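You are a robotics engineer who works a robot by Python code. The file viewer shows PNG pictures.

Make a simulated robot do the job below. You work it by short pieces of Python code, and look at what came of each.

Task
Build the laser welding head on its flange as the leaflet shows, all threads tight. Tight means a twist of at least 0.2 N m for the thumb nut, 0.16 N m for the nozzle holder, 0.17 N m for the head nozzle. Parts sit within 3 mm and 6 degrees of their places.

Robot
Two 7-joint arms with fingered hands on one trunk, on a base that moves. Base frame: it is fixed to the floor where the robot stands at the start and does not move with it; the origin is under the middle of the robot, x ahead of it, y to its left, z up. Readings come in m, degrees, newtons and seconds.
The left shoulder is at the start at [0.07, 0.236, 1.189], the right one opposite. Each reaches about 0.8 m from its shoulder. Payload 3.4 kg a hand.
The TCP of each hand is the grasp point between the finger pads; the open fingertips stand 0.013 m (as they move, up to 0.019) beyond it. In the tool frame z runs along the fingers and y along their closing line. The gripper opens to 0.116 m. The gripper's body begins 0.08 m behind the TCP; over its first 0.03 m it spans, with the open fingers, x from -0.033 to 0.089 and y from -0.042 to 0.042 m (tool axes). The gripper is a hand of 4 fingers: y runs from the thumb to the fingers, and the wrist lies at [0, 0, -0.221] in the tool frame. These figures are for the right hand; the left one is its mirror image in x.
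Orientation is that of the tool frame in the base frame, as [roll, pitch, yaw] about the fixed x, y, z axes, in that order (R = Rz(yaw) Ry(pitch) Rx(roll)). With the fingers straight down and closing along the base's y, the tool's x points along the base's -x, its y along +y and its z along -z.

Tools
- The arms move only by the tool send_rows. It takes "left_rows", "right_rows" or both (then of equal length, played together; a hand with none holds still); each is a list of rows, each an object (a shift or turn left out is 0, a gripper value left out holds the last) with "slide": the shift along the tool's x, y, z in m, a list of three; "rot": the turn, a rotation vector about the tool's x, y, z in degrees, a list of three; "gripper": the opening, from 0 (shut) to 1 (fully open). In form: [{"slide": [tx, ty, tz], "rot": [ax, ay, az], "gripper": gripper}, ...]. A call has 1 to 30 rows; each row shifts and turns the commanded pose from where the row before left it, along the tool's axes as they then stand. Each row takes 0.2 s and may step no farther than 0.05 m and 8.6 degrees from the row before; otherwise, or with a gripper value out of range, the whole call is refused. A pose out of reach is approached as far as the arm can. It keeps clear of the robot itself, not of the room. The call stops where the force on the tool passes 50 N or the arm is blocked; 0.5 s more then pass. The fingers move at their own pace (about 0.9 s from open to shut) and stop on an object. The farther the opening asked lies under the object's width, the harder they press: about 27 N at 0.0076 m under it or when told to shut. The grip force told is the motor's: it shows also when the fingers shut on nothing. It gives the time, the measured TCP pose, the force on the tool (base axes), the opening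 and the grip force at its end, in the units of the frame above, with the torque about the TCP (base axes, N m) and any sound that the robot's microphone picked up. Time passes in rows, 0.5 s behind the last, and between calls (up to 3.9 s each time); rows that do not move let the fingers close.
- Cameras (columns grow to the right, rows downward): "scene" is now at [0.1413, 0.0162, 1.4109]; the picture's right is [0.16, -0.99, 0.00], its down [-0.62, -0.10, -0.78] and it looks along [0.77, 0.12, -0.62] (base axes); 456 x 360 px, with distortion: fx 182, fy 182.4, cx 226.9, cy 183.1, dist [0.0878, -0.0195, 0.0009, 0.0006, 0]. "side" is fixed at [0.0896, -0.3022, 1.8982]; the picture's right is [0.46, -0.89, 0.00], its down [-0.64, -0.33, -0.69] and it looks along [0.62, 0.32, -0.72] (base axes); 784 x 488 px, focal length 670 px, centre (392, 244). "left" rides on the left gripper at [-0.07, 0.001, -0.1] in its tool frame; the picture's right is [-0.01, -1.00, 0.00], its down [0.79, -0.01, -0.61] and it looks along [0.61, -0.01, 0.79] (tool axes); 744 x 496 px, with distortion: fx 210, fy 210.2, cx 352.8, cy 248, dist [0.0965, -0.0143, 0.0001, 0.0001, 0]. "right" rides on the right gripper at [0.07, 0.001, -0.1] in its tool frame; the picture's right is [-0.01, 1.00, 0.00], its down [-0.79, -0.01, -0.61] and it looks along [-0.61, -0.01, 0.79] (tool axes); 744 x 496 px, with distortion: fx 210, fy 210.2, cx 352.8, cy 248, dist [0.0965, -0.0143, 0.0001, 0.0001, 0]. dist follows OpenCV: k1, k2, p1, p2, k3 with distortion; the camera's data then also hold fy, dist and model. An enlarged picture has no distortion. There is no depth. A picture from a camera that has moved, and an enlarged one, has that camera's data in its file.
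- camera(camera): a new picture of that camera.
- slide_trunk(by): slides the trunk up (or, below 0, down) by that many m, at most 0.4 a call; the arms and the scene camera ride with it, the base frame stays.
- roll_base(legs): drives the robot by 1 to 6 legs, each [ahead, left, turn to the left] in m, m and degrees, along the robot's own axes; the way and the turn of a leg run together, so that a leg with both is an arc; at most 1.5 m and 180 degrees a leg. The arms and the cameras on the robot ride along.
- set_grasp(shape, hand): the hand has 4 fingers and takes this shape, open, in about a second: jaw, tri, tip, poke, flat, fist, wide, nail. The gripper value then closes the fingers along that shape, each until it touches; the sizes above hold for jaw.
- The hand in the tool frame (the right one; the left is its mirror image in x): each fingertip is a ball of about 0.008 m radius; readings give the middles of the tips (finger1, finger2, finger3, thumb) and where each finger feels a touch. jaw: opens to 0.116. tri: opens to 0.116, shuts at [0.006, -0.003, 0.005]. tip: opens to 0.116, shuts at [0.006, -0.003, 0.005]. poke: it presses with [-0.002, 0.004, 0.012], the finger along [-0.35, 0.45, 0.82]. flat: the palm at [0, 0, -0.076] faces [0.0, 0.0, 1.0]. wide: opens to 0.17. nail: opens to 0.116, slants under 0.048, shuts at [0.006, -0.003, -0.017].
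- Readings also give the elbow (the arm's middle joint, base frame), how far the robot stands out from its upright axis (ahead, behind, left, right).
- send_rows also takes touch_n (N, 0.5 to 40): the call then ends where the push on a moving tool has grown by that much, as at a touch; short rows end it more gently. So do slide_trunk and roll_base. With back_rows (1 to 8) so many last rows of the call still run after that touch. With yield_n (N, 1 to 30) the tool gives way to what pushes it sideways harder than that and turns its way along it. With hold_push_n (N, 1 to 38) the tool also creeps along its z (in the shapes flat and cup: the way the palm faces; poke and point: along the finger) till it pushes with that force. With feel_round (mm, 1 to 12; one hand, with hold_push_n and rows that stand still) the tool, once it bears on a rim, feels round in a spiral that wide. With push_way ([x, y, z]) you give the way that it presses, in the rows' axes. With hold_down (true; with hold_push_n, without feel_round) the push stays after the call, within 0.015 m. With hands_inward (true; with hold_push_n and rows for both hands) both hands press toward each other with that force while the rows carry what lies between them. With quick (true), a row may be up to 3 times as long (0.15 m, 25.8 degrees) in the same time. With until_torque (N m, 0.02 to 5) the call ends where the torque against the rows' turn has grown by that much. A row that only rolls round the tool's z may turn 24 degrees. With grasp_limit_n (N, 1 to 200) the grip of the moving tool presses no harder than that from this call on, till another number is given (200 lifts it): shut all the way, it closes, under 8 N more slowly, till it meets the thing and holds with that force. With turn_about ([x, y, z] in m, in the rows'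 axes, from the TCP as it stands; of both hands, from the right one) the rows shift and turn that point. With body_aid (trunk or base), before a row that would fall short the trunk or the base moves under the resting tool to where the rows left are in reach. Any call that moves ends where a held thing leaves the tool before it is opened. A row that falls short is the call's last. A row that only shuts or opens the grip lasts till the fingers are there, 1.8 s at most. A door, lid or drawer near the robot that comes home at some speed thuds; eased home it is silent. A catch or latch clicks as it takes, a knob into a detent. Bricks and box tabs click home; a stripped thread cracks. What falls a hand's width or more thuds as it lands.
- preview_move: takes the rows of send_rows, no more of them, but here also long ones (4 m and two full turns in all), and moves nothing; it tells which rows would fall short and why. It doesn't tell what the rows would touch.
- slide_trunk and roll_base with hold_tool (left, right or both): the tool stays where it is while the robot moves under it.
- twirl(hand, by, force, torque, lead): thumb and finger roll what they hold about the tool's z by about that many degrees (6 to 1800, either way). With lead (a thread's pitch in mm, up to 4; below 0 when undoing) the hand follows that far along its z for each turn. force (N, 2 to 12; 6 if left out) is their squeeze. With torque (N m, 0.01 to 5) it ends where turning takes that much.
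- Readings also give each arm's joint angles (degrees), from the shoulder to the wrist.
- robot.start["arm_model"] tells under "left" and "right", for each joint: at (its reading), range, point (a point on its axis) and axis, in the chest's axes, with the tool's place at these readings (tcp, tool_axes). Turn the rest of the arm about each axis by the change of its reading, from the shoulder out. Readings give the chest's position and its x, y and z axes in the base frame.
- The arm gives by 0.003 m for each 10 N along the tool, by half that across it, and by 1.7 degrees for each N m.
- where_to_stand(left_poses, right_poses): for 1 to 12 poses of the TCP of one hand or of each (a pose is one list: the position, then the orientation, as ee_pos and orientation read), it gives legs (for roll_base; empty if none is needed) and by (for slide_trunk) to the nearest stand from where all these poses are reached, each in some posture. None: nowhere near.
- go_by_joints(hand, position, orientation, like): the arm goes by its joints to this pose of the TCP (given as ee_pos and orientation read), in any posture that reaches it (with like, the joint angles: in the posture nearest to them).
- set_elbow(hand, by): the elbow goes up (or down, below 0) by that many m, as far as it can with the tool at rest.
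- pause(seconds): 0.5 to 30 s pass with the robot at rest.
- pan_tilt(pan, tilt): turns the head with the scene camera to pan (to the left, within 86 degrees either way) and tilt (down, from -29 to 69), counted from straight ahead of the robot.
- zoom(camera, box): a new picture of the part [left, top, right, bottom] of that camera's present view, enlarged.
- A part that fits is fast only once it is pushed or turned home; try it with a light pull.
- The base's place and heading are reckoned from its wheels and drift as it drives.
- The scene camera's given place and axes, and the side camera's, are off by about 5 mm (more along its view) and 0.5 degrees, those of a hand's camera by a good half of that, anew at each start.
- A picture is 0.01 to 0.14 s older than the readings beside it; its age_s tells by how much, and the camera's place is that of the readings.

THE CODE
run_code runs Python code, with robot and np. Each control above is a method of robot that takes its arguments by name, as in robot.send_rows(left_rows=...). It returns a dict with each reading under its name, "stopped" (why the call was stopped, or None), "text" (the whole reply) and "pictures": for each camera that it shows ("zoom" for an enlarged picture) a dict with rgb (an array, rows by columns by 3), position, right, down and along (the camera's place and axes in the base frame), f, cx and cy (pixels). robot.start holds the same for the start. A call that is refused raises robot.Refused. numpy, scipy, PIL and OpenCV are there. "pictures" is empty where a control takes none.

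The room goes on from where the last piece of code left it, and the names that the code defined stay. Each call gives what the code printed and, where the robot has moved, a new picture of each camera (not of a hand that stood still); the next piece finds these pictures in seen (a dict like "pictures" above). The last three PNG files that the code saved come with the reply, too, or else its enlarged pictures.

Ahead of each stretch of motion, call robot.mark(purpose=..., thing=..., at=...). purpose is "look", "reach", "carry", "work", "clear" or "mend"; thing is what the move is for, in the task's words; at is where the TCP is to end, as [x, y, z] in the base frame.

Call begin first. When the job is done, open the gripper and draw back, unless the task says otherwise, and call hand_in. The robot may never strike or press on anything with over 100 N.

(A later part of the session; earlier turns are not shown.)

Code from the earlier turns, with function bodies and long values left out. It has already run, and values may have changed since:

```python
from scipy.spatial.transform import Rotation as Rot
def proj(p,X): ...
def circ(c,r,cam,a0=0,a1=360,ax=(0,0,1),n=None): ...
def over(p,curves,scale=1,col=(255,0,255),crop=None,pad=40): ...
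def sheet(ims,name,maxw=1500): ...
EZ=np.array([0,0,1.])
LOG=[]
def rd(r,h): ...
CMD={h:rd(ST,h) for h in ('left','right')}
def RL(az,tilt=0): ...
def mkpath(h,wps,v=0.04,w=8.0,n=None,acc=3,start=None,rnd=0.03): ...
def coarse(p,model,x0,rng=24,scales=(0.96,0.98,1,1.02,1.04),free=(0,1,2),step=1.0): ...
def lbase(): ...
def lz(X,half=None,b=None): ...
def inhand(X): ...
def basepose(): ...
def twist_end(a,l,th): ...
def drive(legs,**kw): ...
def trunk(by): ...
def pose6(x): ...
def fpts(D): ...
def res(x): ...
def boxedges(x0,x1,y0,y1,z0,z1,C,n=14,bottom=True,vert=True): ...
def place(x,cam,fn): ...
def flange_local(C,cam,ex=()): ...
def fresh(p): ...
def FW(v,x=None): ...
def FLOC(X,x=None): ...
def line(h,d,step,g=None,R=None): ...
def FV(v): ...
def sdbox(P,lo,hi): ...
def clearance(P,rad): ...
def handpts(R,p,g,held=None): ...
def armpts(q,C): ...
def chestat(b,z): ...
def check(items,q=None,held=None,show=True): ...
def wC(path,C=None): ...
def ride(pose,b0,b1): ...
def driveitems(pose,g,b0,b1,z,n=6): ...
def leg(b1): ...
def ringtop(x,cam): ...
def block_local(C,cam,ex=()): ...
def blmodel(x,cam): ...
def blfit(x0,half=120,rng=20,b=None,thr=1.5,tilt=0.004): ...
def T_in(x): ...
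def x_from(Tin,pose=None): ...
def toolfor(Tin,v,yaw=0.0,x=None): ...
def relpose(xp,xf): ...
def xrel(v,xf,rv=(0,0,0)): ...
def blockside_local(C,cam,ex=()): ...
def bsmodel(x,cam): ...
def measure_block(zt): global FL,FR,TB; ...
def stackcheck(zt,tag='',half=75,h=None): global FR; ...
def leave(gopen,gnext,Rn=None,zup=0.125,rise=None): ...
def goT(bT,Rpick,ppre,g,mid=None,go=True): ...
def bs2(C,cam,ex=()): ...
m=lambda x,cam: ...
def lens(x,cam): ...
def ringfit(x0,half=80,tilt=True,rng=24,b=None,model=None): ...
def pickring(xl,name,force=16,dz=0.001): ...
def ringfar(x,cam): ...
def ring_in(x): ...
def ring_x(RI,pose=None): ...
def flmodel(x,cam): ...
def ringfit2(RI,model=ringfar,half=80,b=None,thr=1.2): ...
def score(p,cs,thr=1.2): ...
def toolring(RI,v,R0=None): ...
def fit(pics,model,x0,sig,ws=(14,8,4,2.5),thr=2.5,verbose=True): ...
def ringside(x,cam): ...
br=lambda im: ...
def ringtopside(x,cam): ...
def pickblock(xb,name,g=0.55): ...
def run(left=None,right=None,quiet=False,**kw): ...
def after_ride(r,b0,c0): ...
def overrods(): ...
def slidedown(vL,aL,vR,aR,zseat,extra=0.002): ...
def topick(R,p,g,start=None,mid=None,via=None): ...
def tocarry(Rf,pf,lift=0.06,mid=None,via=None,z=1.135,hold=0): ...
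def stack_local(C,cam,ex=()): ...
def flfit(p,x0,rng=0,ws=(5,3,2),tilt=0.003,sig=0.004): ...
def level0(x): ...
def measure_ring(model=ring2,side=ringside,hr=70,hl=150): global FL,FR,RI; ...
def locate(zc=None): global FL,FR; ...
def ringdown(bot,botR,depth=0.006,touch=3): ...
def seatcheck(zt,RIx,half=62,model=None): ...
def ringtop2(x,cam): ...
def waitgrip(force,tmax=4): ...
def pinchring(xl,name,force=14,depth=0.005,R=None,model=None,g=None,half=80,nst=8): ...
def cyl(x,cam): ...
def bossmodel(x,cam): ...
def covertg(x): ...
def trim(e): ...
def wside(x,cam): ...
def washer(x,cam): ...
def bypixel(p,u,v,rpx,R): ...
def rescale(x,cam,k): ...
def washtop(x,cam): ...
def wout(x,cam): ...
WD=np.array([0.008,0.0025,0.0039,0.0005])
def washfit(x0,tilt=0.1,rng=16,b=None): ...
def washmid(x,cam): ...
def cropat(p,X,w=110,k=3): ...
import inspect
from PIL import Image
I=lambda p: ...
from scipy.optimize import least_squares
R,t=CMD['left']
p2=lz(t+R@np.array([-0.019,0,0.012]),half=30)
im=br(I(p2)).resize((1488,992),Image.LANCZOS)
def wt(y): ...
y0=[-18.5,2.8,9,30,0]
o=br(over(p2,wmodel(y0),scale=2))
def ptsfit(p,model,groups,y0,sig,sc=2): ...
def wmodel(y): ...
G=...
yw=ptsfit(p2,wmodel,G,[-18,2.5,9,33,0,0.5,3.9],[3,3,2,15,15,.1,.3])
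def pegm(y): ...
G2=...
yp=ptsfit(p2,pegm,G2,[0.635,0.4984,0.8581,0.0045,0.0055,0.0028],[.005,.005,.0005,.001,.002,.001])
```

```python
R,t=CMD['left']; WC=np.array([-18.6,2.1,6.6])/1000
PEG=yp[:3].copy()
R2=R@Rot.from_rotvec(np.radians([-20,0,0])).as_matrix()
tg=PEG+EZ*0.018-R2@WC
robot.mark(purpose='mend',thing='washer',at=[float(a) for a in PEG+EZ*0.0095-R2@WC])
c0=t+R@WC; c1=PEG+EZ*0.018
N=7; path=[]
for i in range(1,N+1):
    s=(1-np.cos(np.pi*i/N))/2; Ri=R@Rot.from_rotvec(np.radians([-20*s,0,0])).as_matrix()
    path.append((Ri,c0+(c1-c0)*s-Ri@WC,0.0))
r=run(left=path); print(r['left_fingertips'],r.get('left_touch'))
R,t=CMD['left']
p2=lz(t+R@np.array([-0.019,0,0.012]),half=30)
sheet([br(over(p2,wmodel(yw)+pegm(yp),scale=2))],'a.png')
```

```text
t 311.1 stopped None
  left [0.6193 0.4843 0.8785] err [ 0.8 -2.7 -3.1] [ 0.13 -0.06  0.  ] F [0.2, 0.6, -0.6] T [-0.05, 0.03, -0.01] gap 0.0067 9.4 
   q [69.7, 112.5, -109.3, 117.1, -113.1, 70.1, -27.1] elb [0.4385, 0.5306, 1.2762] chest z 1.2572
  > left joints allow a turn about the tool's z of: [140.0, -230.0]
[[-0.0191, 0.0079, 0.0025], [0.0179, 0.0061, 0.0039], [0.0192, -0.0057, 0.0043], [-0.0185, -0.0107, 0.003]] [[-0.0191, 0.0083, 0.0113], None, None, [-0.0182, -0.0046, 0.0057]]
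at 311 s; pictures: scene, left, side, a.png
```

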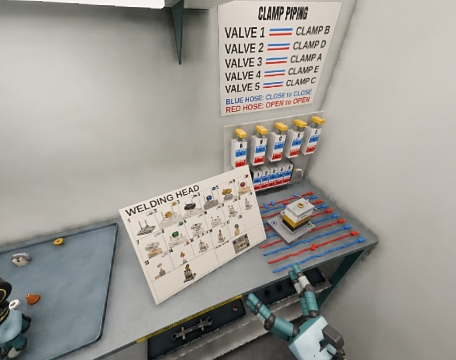

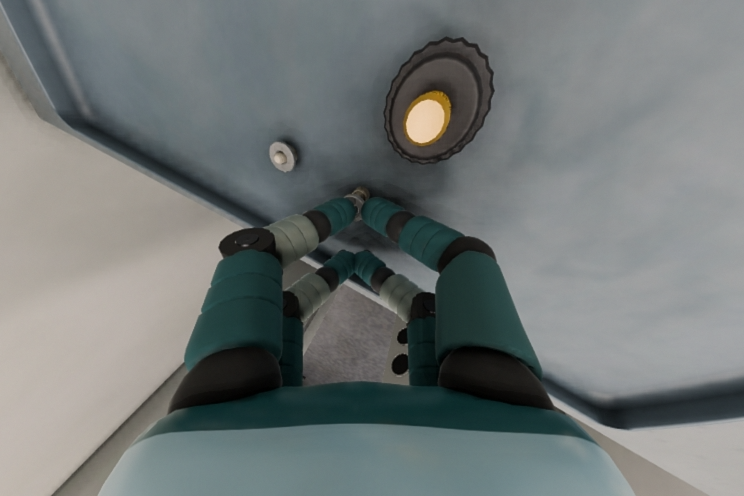

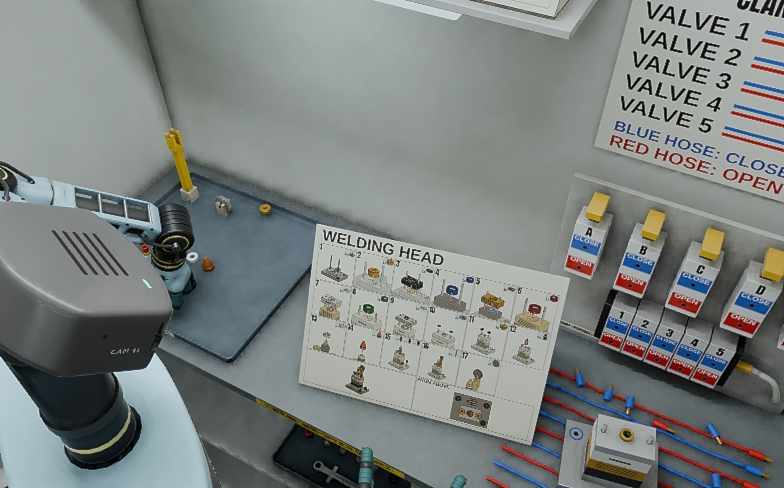

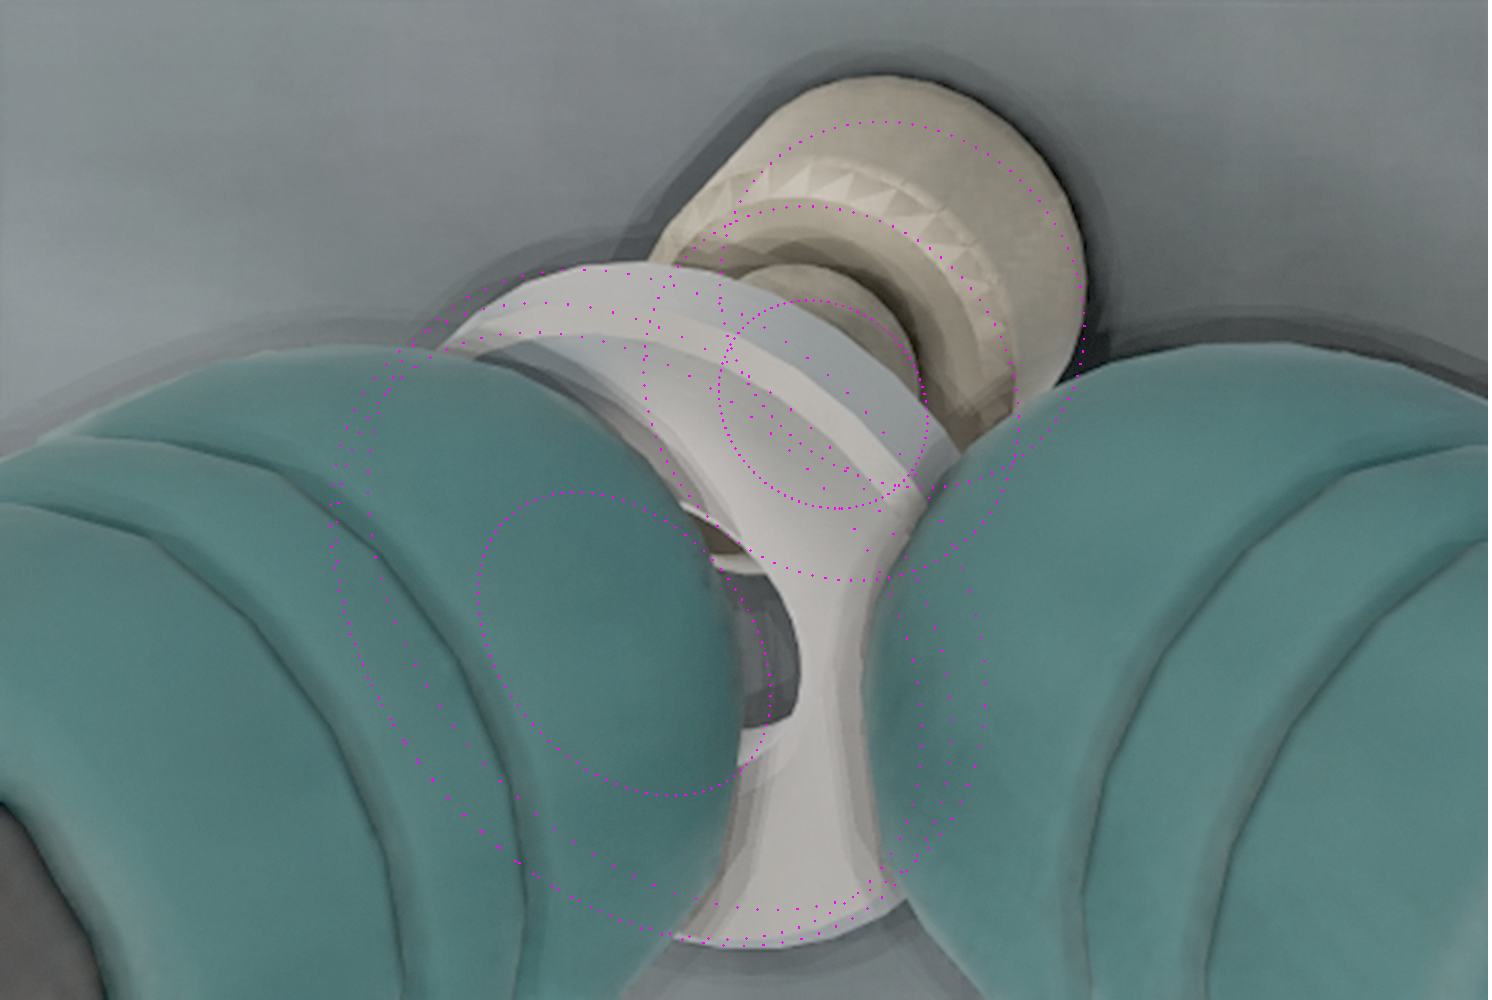

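```python
G=[(0,[(490,348),(560,336),(620,336),(700,360),(760,392),(830,452),(895,527)]),
(1,[(520,312),(600,302),(680,315),(750,345),(830,398),(925,497),(675,937),(740,949),(810,944),(900,902)]),
(2,[(440,347),(500,292),(580,266),(650,262),(740,280),(820,318),(900,378),(962,455)])]
yw=ptsfit(p2,wmodel,G,[-18.6,1.5,6.8,31,-3,0.48,3.8],[1,2,1,8,8,.1,.3]); print(yw)
G2=[(0,[(790,103),(840,80),(890,75),(950,87),(1010,125),(1060,190),(1086,270),(1080,330),(1055,385)]),(1,[(700,200),(745,168),(810,156),(880,170),(950,218),(1000,285)]),(2,[(740,280),(800,264),(860,282),(905,330),(920,390)])]
yp2=ptsfit(p2,pegm,G2,yp,[.005,.005,.001,.0001,.0002,.0002]); print(yp2, yp)
c,ax=wt(yw); print('washer-peg',(c-yp2[:3])*1000,'axis',ax)
sheet([br(over(p2,wmodel(yw)+pegm(yp2),scale=2))],'a.png')
```

```text
rms 2.550522380232716
[-19.2967   1.3294   5.2986  27.8778  -6.8008   0.4585   3.8   ]
rms 1.3619162947002401
[0.6357 0.4978 0.8585 0.0048 0.0056 0.0025] [0.6345 0.4973 0.8581 0.0048 0.0056 0.0026]
washer-peg [-0.1157 -1.2868 18.5618] axis [-0.1542  0.0911  0.9838]
at 311 s; pictures: a.png
```

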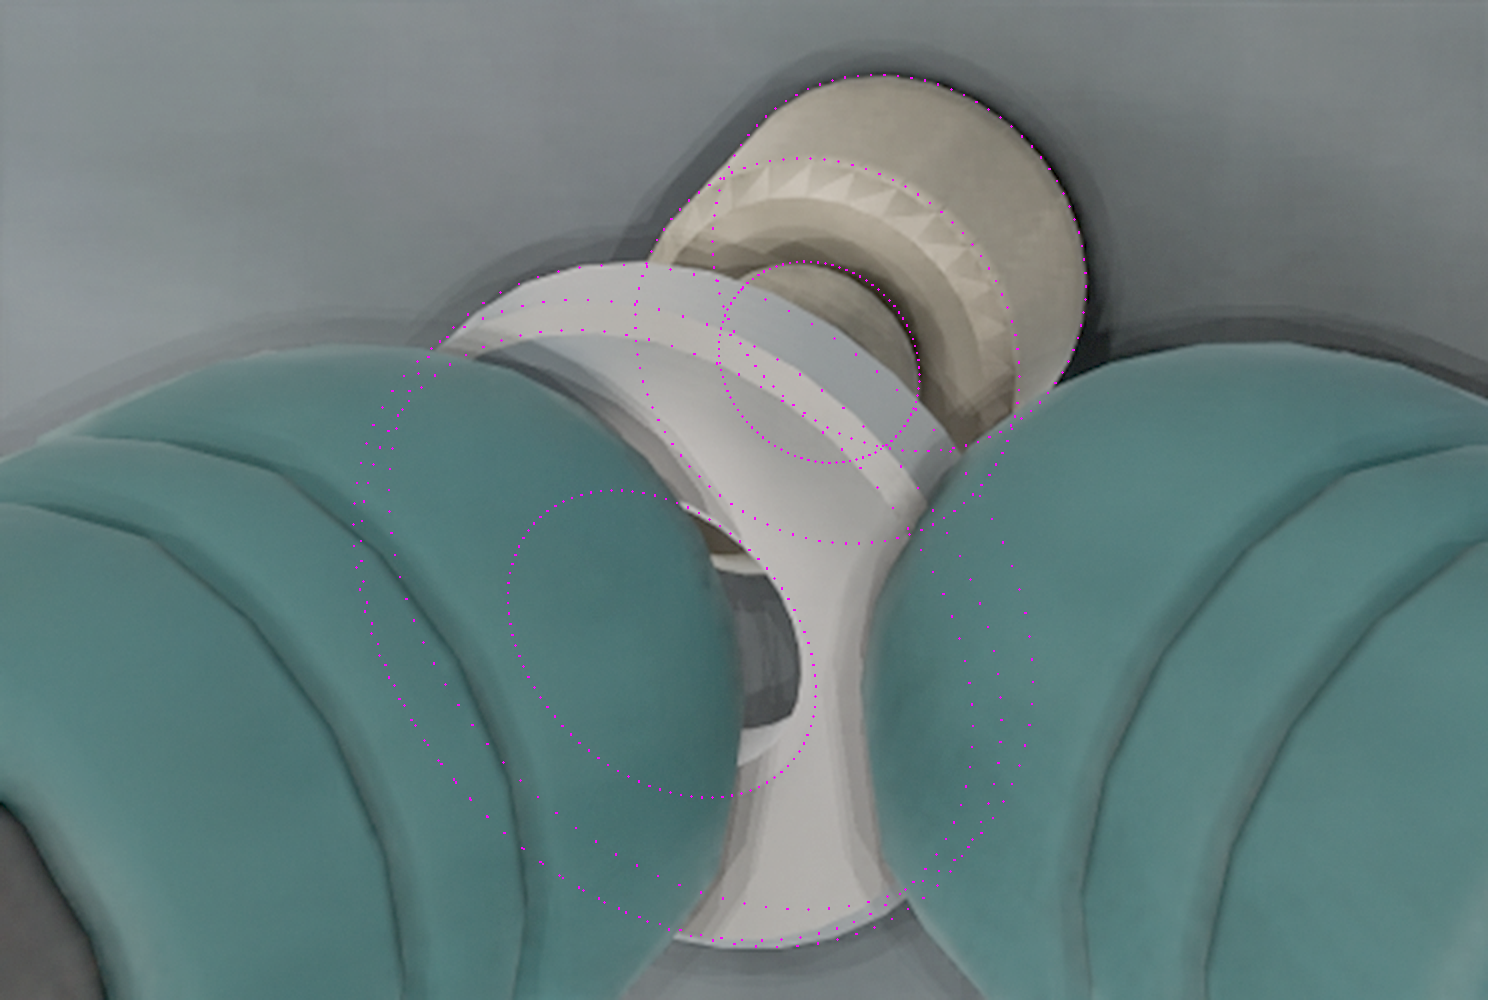

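```python
R,t=CMD['left']
d=np.array([0.0004,0.0010,0])
r=run(left=mkpath('left',[(R,t+d-EZ*0.003),(R,t+d-EZ*0.0085)],v=0.0018,rnd=0.001,acc=1),touch_n=3); print(r['left_fingertips'],r.get('left_touch'))
R,t=CMD['left']
p2=lz(t+R@np.array([-0.019,0,0.012]),half=30)
sheet([br(over(p2,wmodel(yw)+pegm(yp2),scale=2))],'a.png')
```

```text
t 312.7 stopped None
  left [0.6191 0.4843 0.8719] err [ 0.2 -3.7 -1.2] [ 0.03 -0.09  0.1 ] F [1.3, 0.7, 2.4] T [0.0, -0.09, -0.01] gap 0.0067 9.7 
   q [69.3, 111.4, -110.1, 115.9, -113.4, 68.8, -26.7] elb [0.4415, 0.5323, 1.277] chest z 1.2572
  > left joints allow a turn about the tool's z of: [140.0, -230.0]
[[-0.0194, 0.008, 0.0022], [0.0179, 0.0061, 0.0039], [0.0192, -0.0057, 0.0043], [-0.0185, -0.0107, 0.003]] [[-0.0191, 0.0069, 0.0099], None, None, [-0.0175, -0.0049, 0.006]]
at 313 s; pictures: scene, left, side, a.png
```

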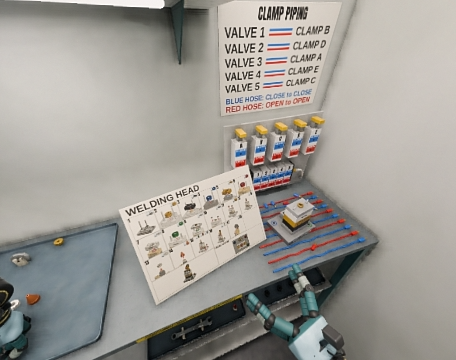

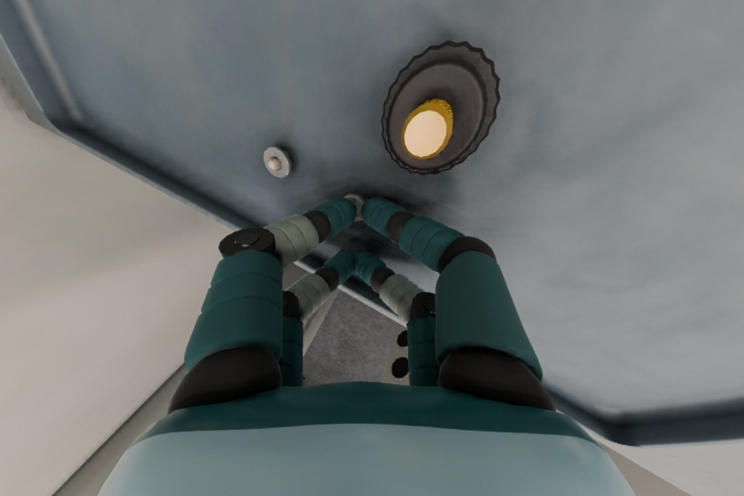

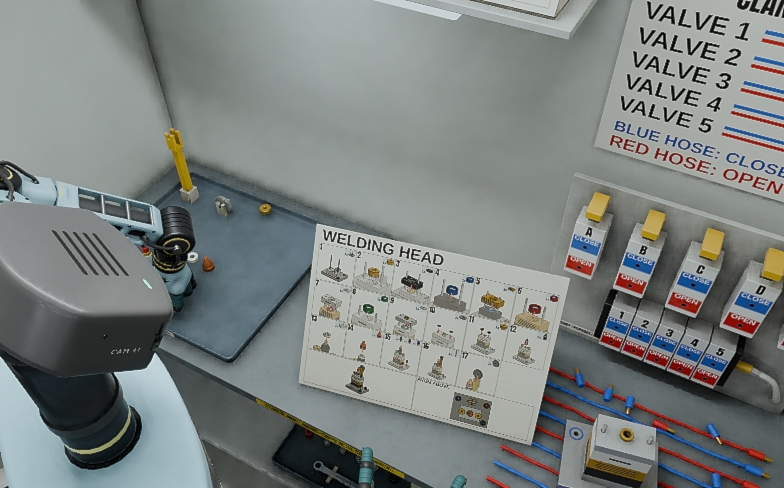

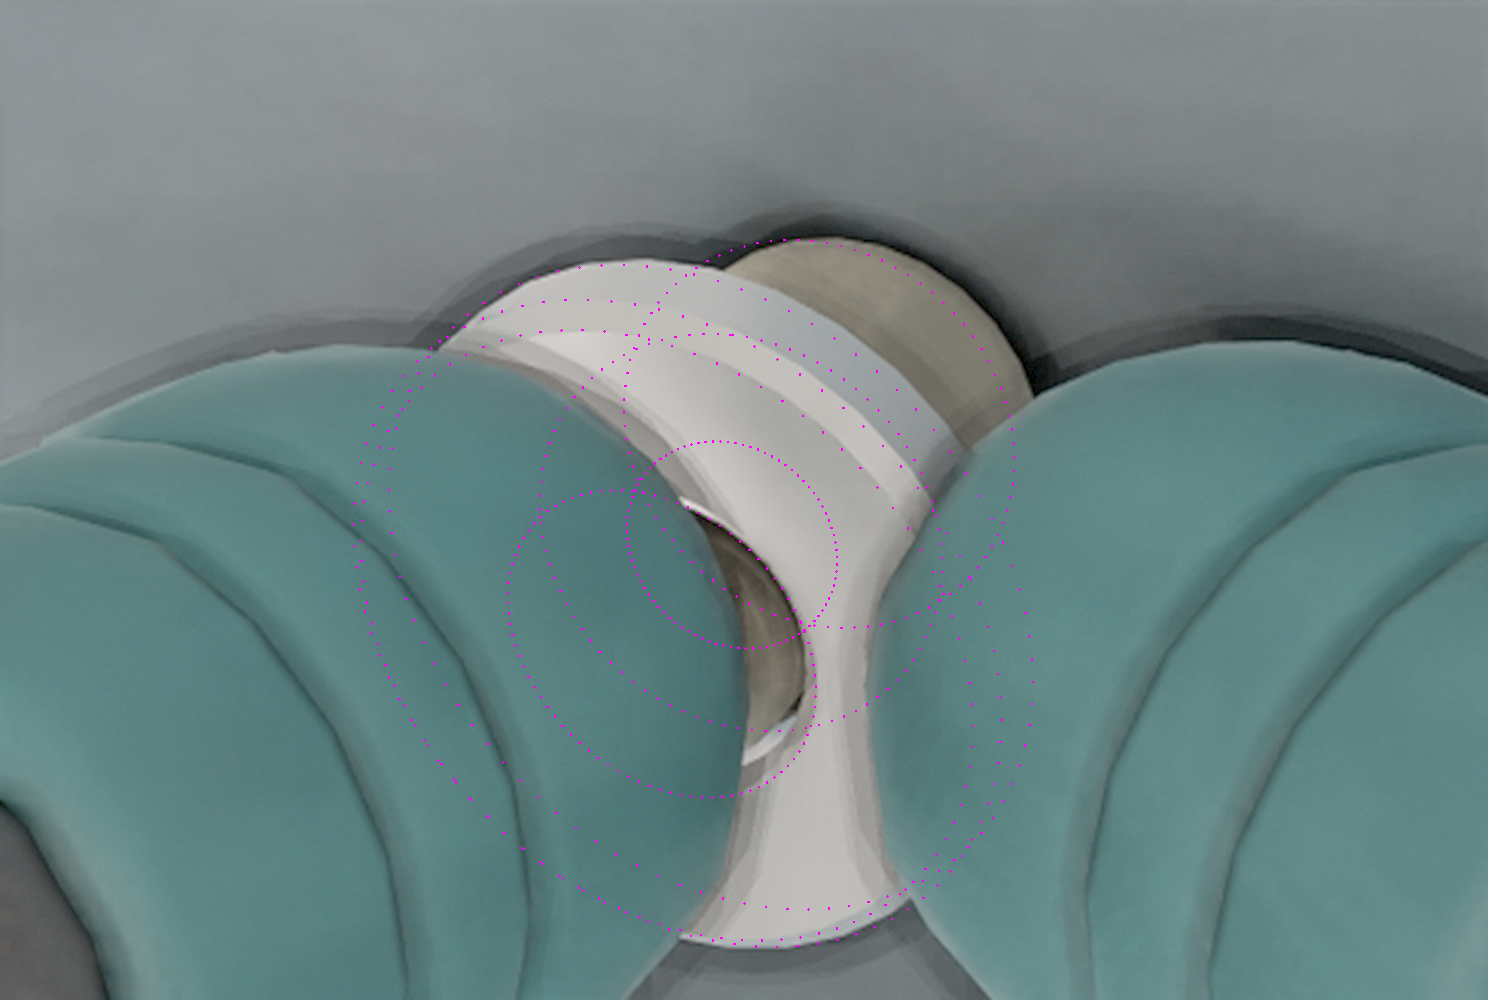

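```python
R,t=CMD['left']; WC=np.array([-19.0,1.2,6.0])/1000; c0=t+R@WC
Rv=RL(20); path=[]
for a,g in ((-17,0.03),(-12,0.08),(-7,0.13),(-3,0.17),(0,0.2),(0,0.2)):
    Ri=Rv@Rot.from_rotvec(np.radians([a,0,0])).as_matrix(); w=WC.copy(); w[1]*=a/-20
    path.append((Ri,c0-Ri@w,g))
r=run(left=path); print(r['left_fingertips'],r.get('left_touch'))
R,t=CMD['left']
p2=lz(t+R@np.array([-0.019,0,0.008]),half=45)
sheet([br(over(p2,pegm(yp2),scale=2))],'a.png')
```

```text
t 314.3 stopped None
  left [0.6185 0.4889 0.8715] err [ 0.7 -2.1 -2.4] [ 0.01 -0.32 -0.  ] F [0.0, -0.7, 0.0] T [0.0, 0.01, -0.01] gap 0.0237 0.1 
   q [75.0, 123.7, -114.5, 112.7, -97.2, 52.6, -50.4] elb [0.3832, 0.5387, 1.2836] chest z 1.2586
  > left joints allow a turn about the tool's z of: [120.0, -220.0]
[[-0.019, 0.0208, 0.0047], [0.0189, 0.0191, 0.0035], [0.0189, -0.0205, 0.0047], [-0.0191, -0.0204, 0.0039]] None
at 314 s; pictures: scene, left, side, a.png
```

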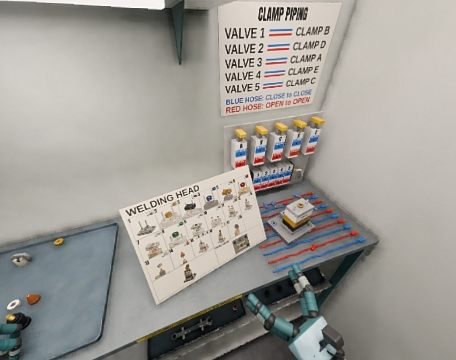

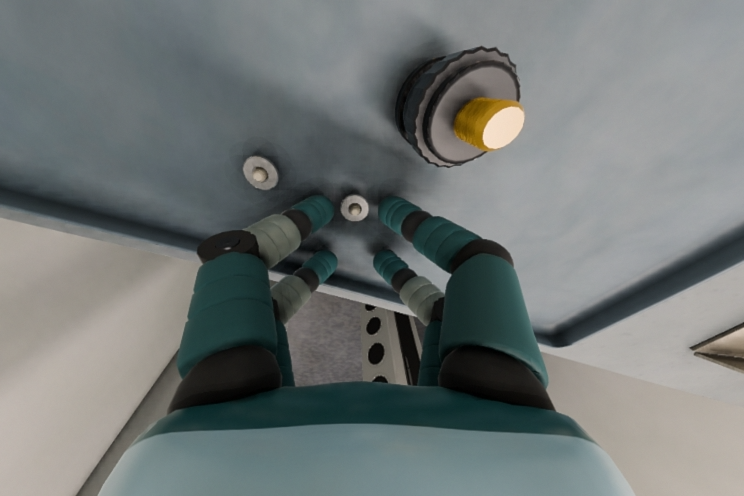

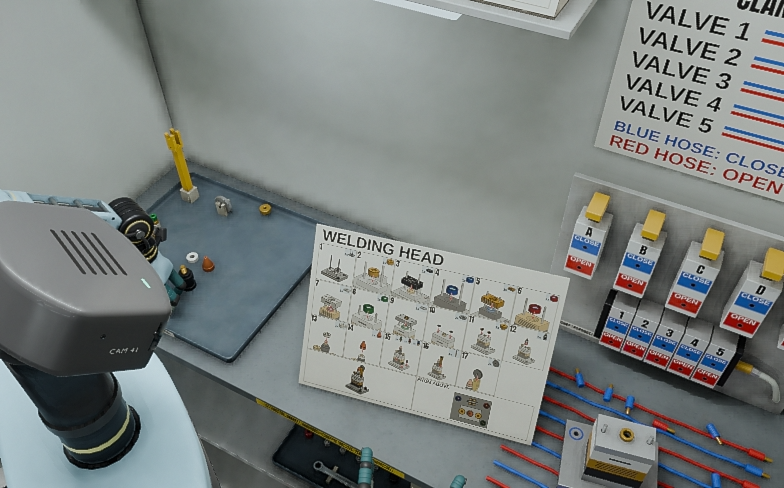

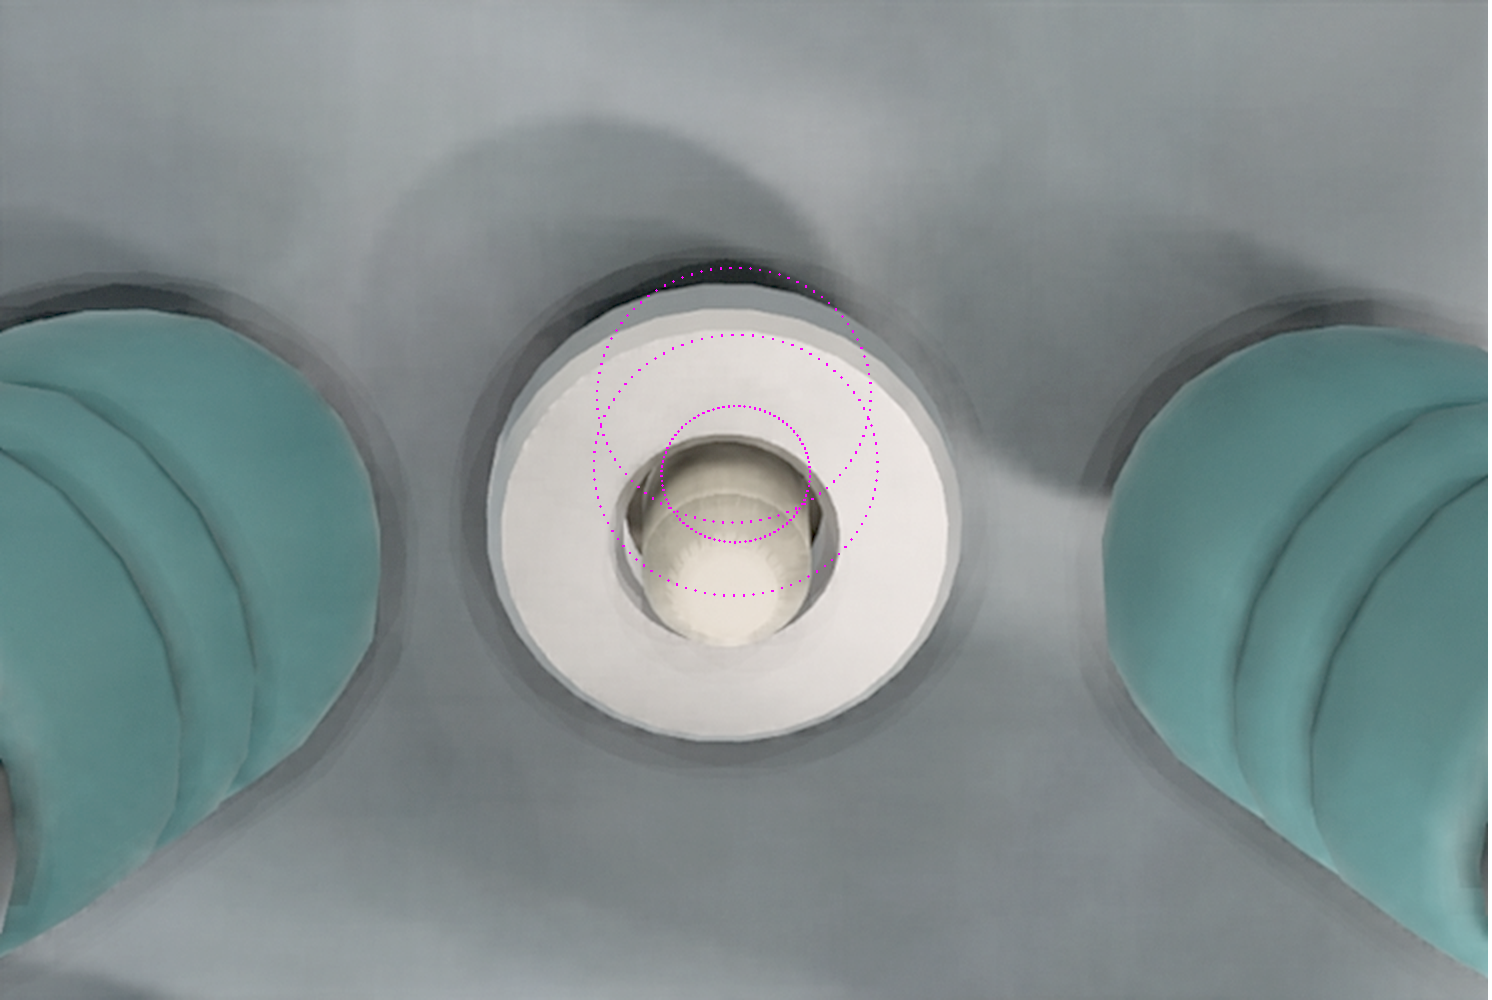

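```python
x0=np.r_[yp2[:2],yp2[2]+0.0085,WD,0,0]
xw,p=washfit(x0,tilt=0.001); print(xw)
R,t=CMD['left']
tg=xw[:3]-R@np.array([-0.019,0,0.0027]); print((tg-t)*1000)
robot.mark(purpose='mend',thing='washer',at=[float(a) for a in tg])
r=run(left=mkpath('left',[(R,tg,0.17)],n=3),quiet=False); print(r['left_fingertips'],r.get('left_touch'))
xw,p=washfit(xw,tilt=0.001)
sheet([br(over(p,washmid(xw,p),scale=2))],'a.png')
```

```text
fit: inl 83/94 med 0.18 px
  washer tilt [0.0072 0.0033] in hand [-17.8739   0.6529   6.9334]
[0.6343 0.4977 0.8669 0.008  0.0025 0.0039 0.0005 0.0001 0.0001]
[-1.2815  0.2284 -4.2334]
t 315.3 stopped None
  left [0.6179 0.4869 0.8679] err [ 1.4 -4.3 -1.7] [ 0.01 -0.32 -0.  ] F [-0.5, 0.4, 1.3] T [0.01, -0.02, 0.04] gap 0.0189 0.1 
   q [74.9, 123.3, -115.3, 112.4, -97.4, 51.6, -50.1] elb [0.3839, 0.539, 1.2804] chest z 1.2587
  > left joints allow a turn about the tool's z of: [120.0, -230.0]
[[-0.019, 0.0154, 0.0033], [0.0192, 0.0157, 0.0039], [0.0188, -0.0151, 0.0036], [-0.0188, -0.0173, 0.0042]] [None, None, None, [-0.0155, -0.0187, 0.0139]]
  fit: inl 83/94 med 0.20 px
  washer tilt [0.0138 0.0069] in hand [-19.0555  -0.5811   2.5211]
at 315 s; pictures: scene, left, side, a.png
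```

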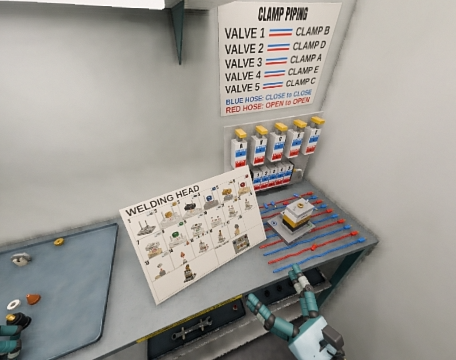

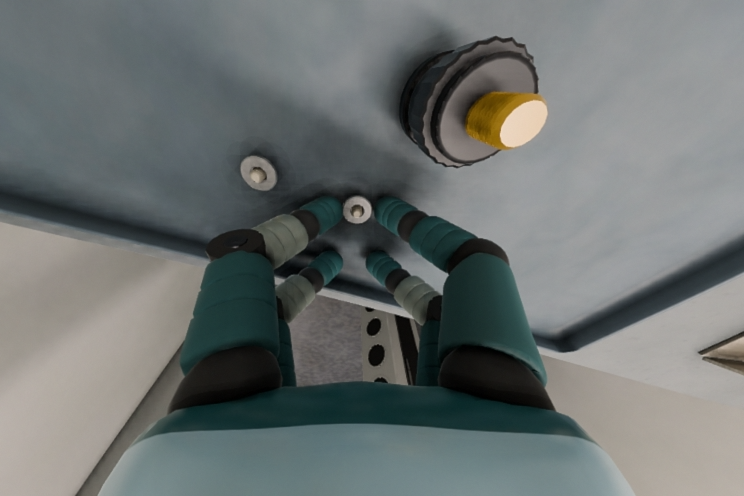

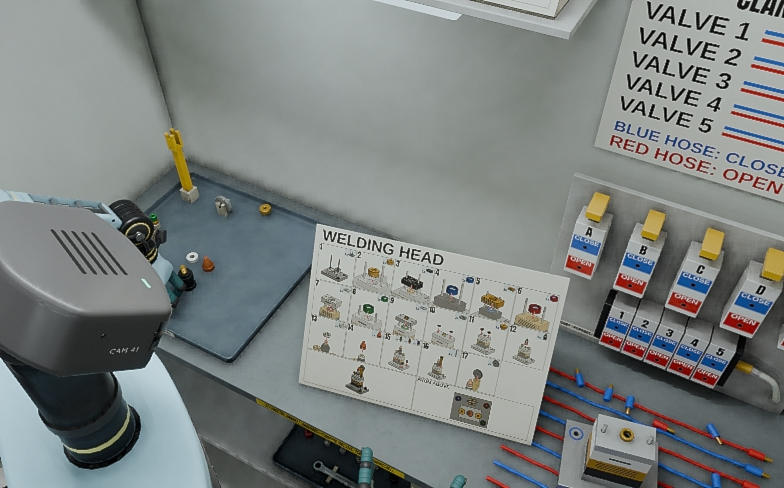

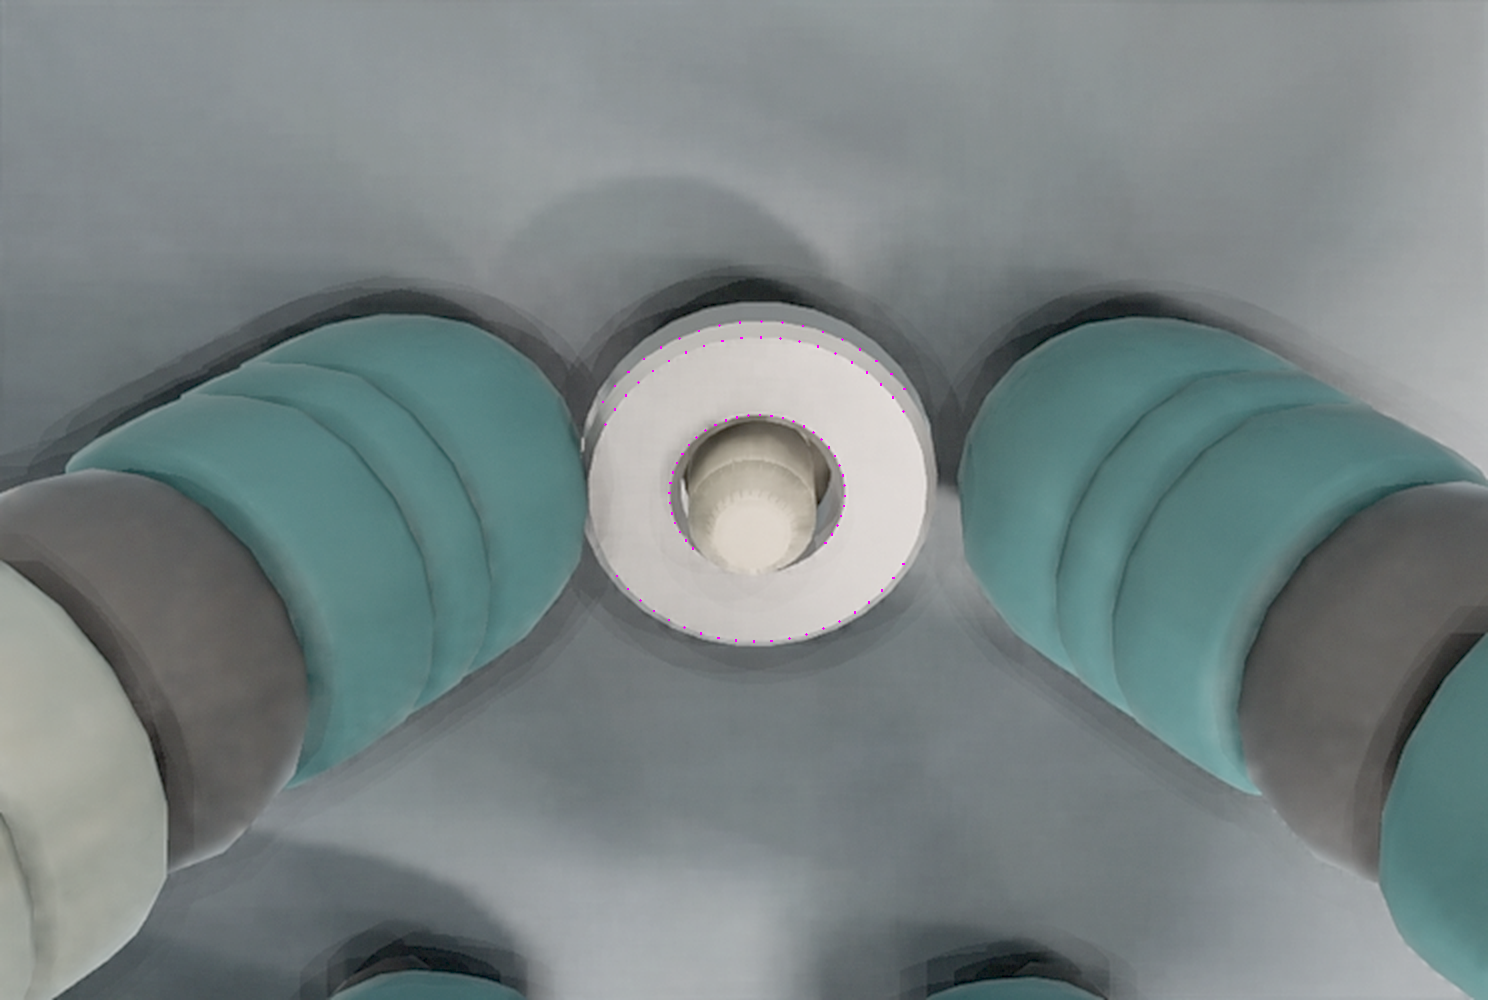

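```python
R,t=CMD['left']
r=run(left=[(R,t,0.0)]*9,grasp_limit_n=3); waitgrip(3)
xw2,p=washfit(xw,tilt=0.1)
sheet([br(over(p,washmid(xw2,p),scale=2))],'a.png')
```

```text
t 317.3 stopped None
  left [0.6175 0.4867 0.8683] err [ 1.  -4.5 -1.3] [ 0.01 -0.32 -0.  ] F [-0.6, -0.1, 0.6] T [-0.04, 0.0, 0.0] gap 0.0064 2.9 
   q [74.9, 123.4, -115.3, 112.5, -97.4, 51.6, -50.2] elb [0.3839, 0.539, 1.2804] chest z 1.2587
  > left joints allow a turn about the tool's z of: [120.0, -230.0]
  grip 2.9 waited 0 [[-0.019, 0.0144, 0.0038], [0.0189, 0.0059, 0.0038], [0.019, -0.0073, 0.0045], [-0.0187, -0.0127, 0.0051]] [[-0.0181, 0.0079, 0.0053], None, None, [-0.0181, -0.008, 0.0071]]
  fit: inl 89/94 med 0.15 px
  washer tilt [0.5684 2.2601] in hand [-19.5834   0.3681   2.7243]
at 317 s; pictures: scene, left, side, a.png
```

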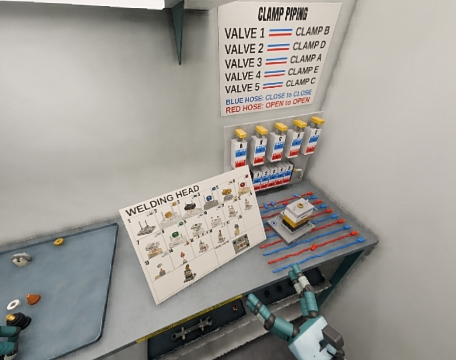

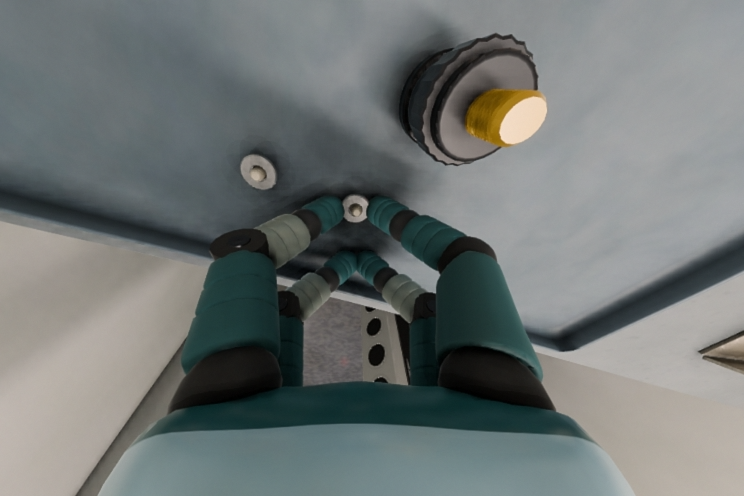

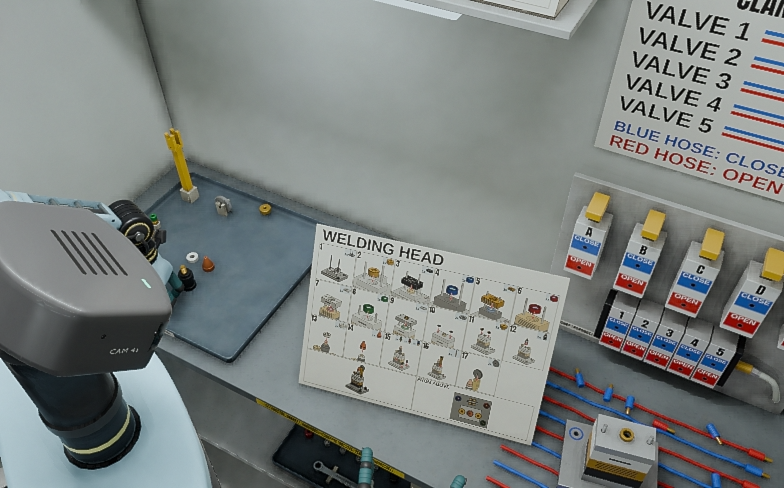

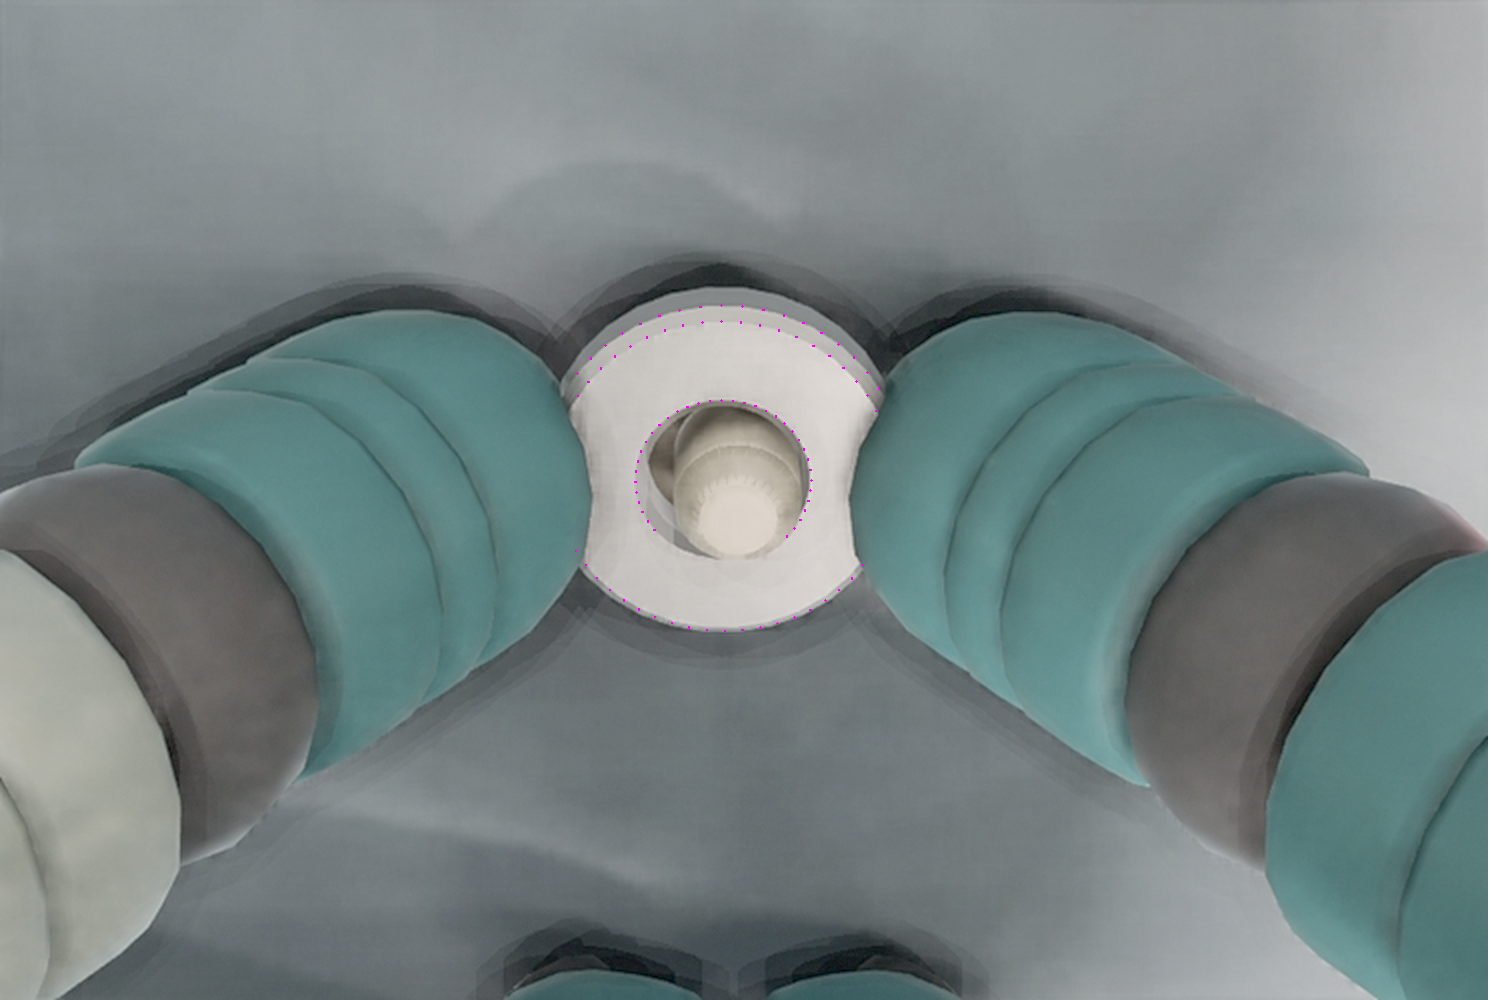

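```python
R,t=CMD['left']; d=R@np.array([0,-0.0006,0])
robot.mark(purpose='carry',thing='washer',at=[float(a) for a in t+EZ*0.02])
r=run(left=[(R,t+d+EZ*z,0.0) for z in (0.0005,0.002,0.0045,0.008,0.013,0.018,0.02)]); print(r['left_fingertips'],r.get('left_touch'))
x=xw2.copy(); x[:3]+=d+EZ*0.02
xw3,p=washfit(x,tilt=0.1)
sheet([br(over(p,washmid(xw3,p),scale=2))],'a.png')
```

```text
t 319.1 stopped None
  left [0.6158 0.4877 0.8874] err [-0.9 -2.9 -2.2] [ 0.01 -0.32 -0.  ] F [-0.1, 1.0, 0.7] T [0.01, 0.0, 0.02] gap 0.0063 3.2 
   q [73.8, 126.1, -111.3, 114.9, -96.2, 54.7, -50.9] elb [0.3744, 0.5397, 1.2894] chest z 1.2586
  > left joints allow a turn about the tool's z of: [120.0, -220.0]
[[-0.019, 0.0144, 0.0038], [0.0189, 0.0059, 0.0038], [0.019, -0.0073, 0.0045], [-0.0187, -0.0127, 0.0051]] [[-0.0186, 0.0082, 0.0046], None, None, [-0.0193, -0.0075, 0.0059]]
  fit: inl 88/94 med 0.13 px
  washer tilt [0.4865 2.32  ] in hand [-19.3813   0.5808   3.6389]
at 319 s; pictures: scene, left, side, a.png
```

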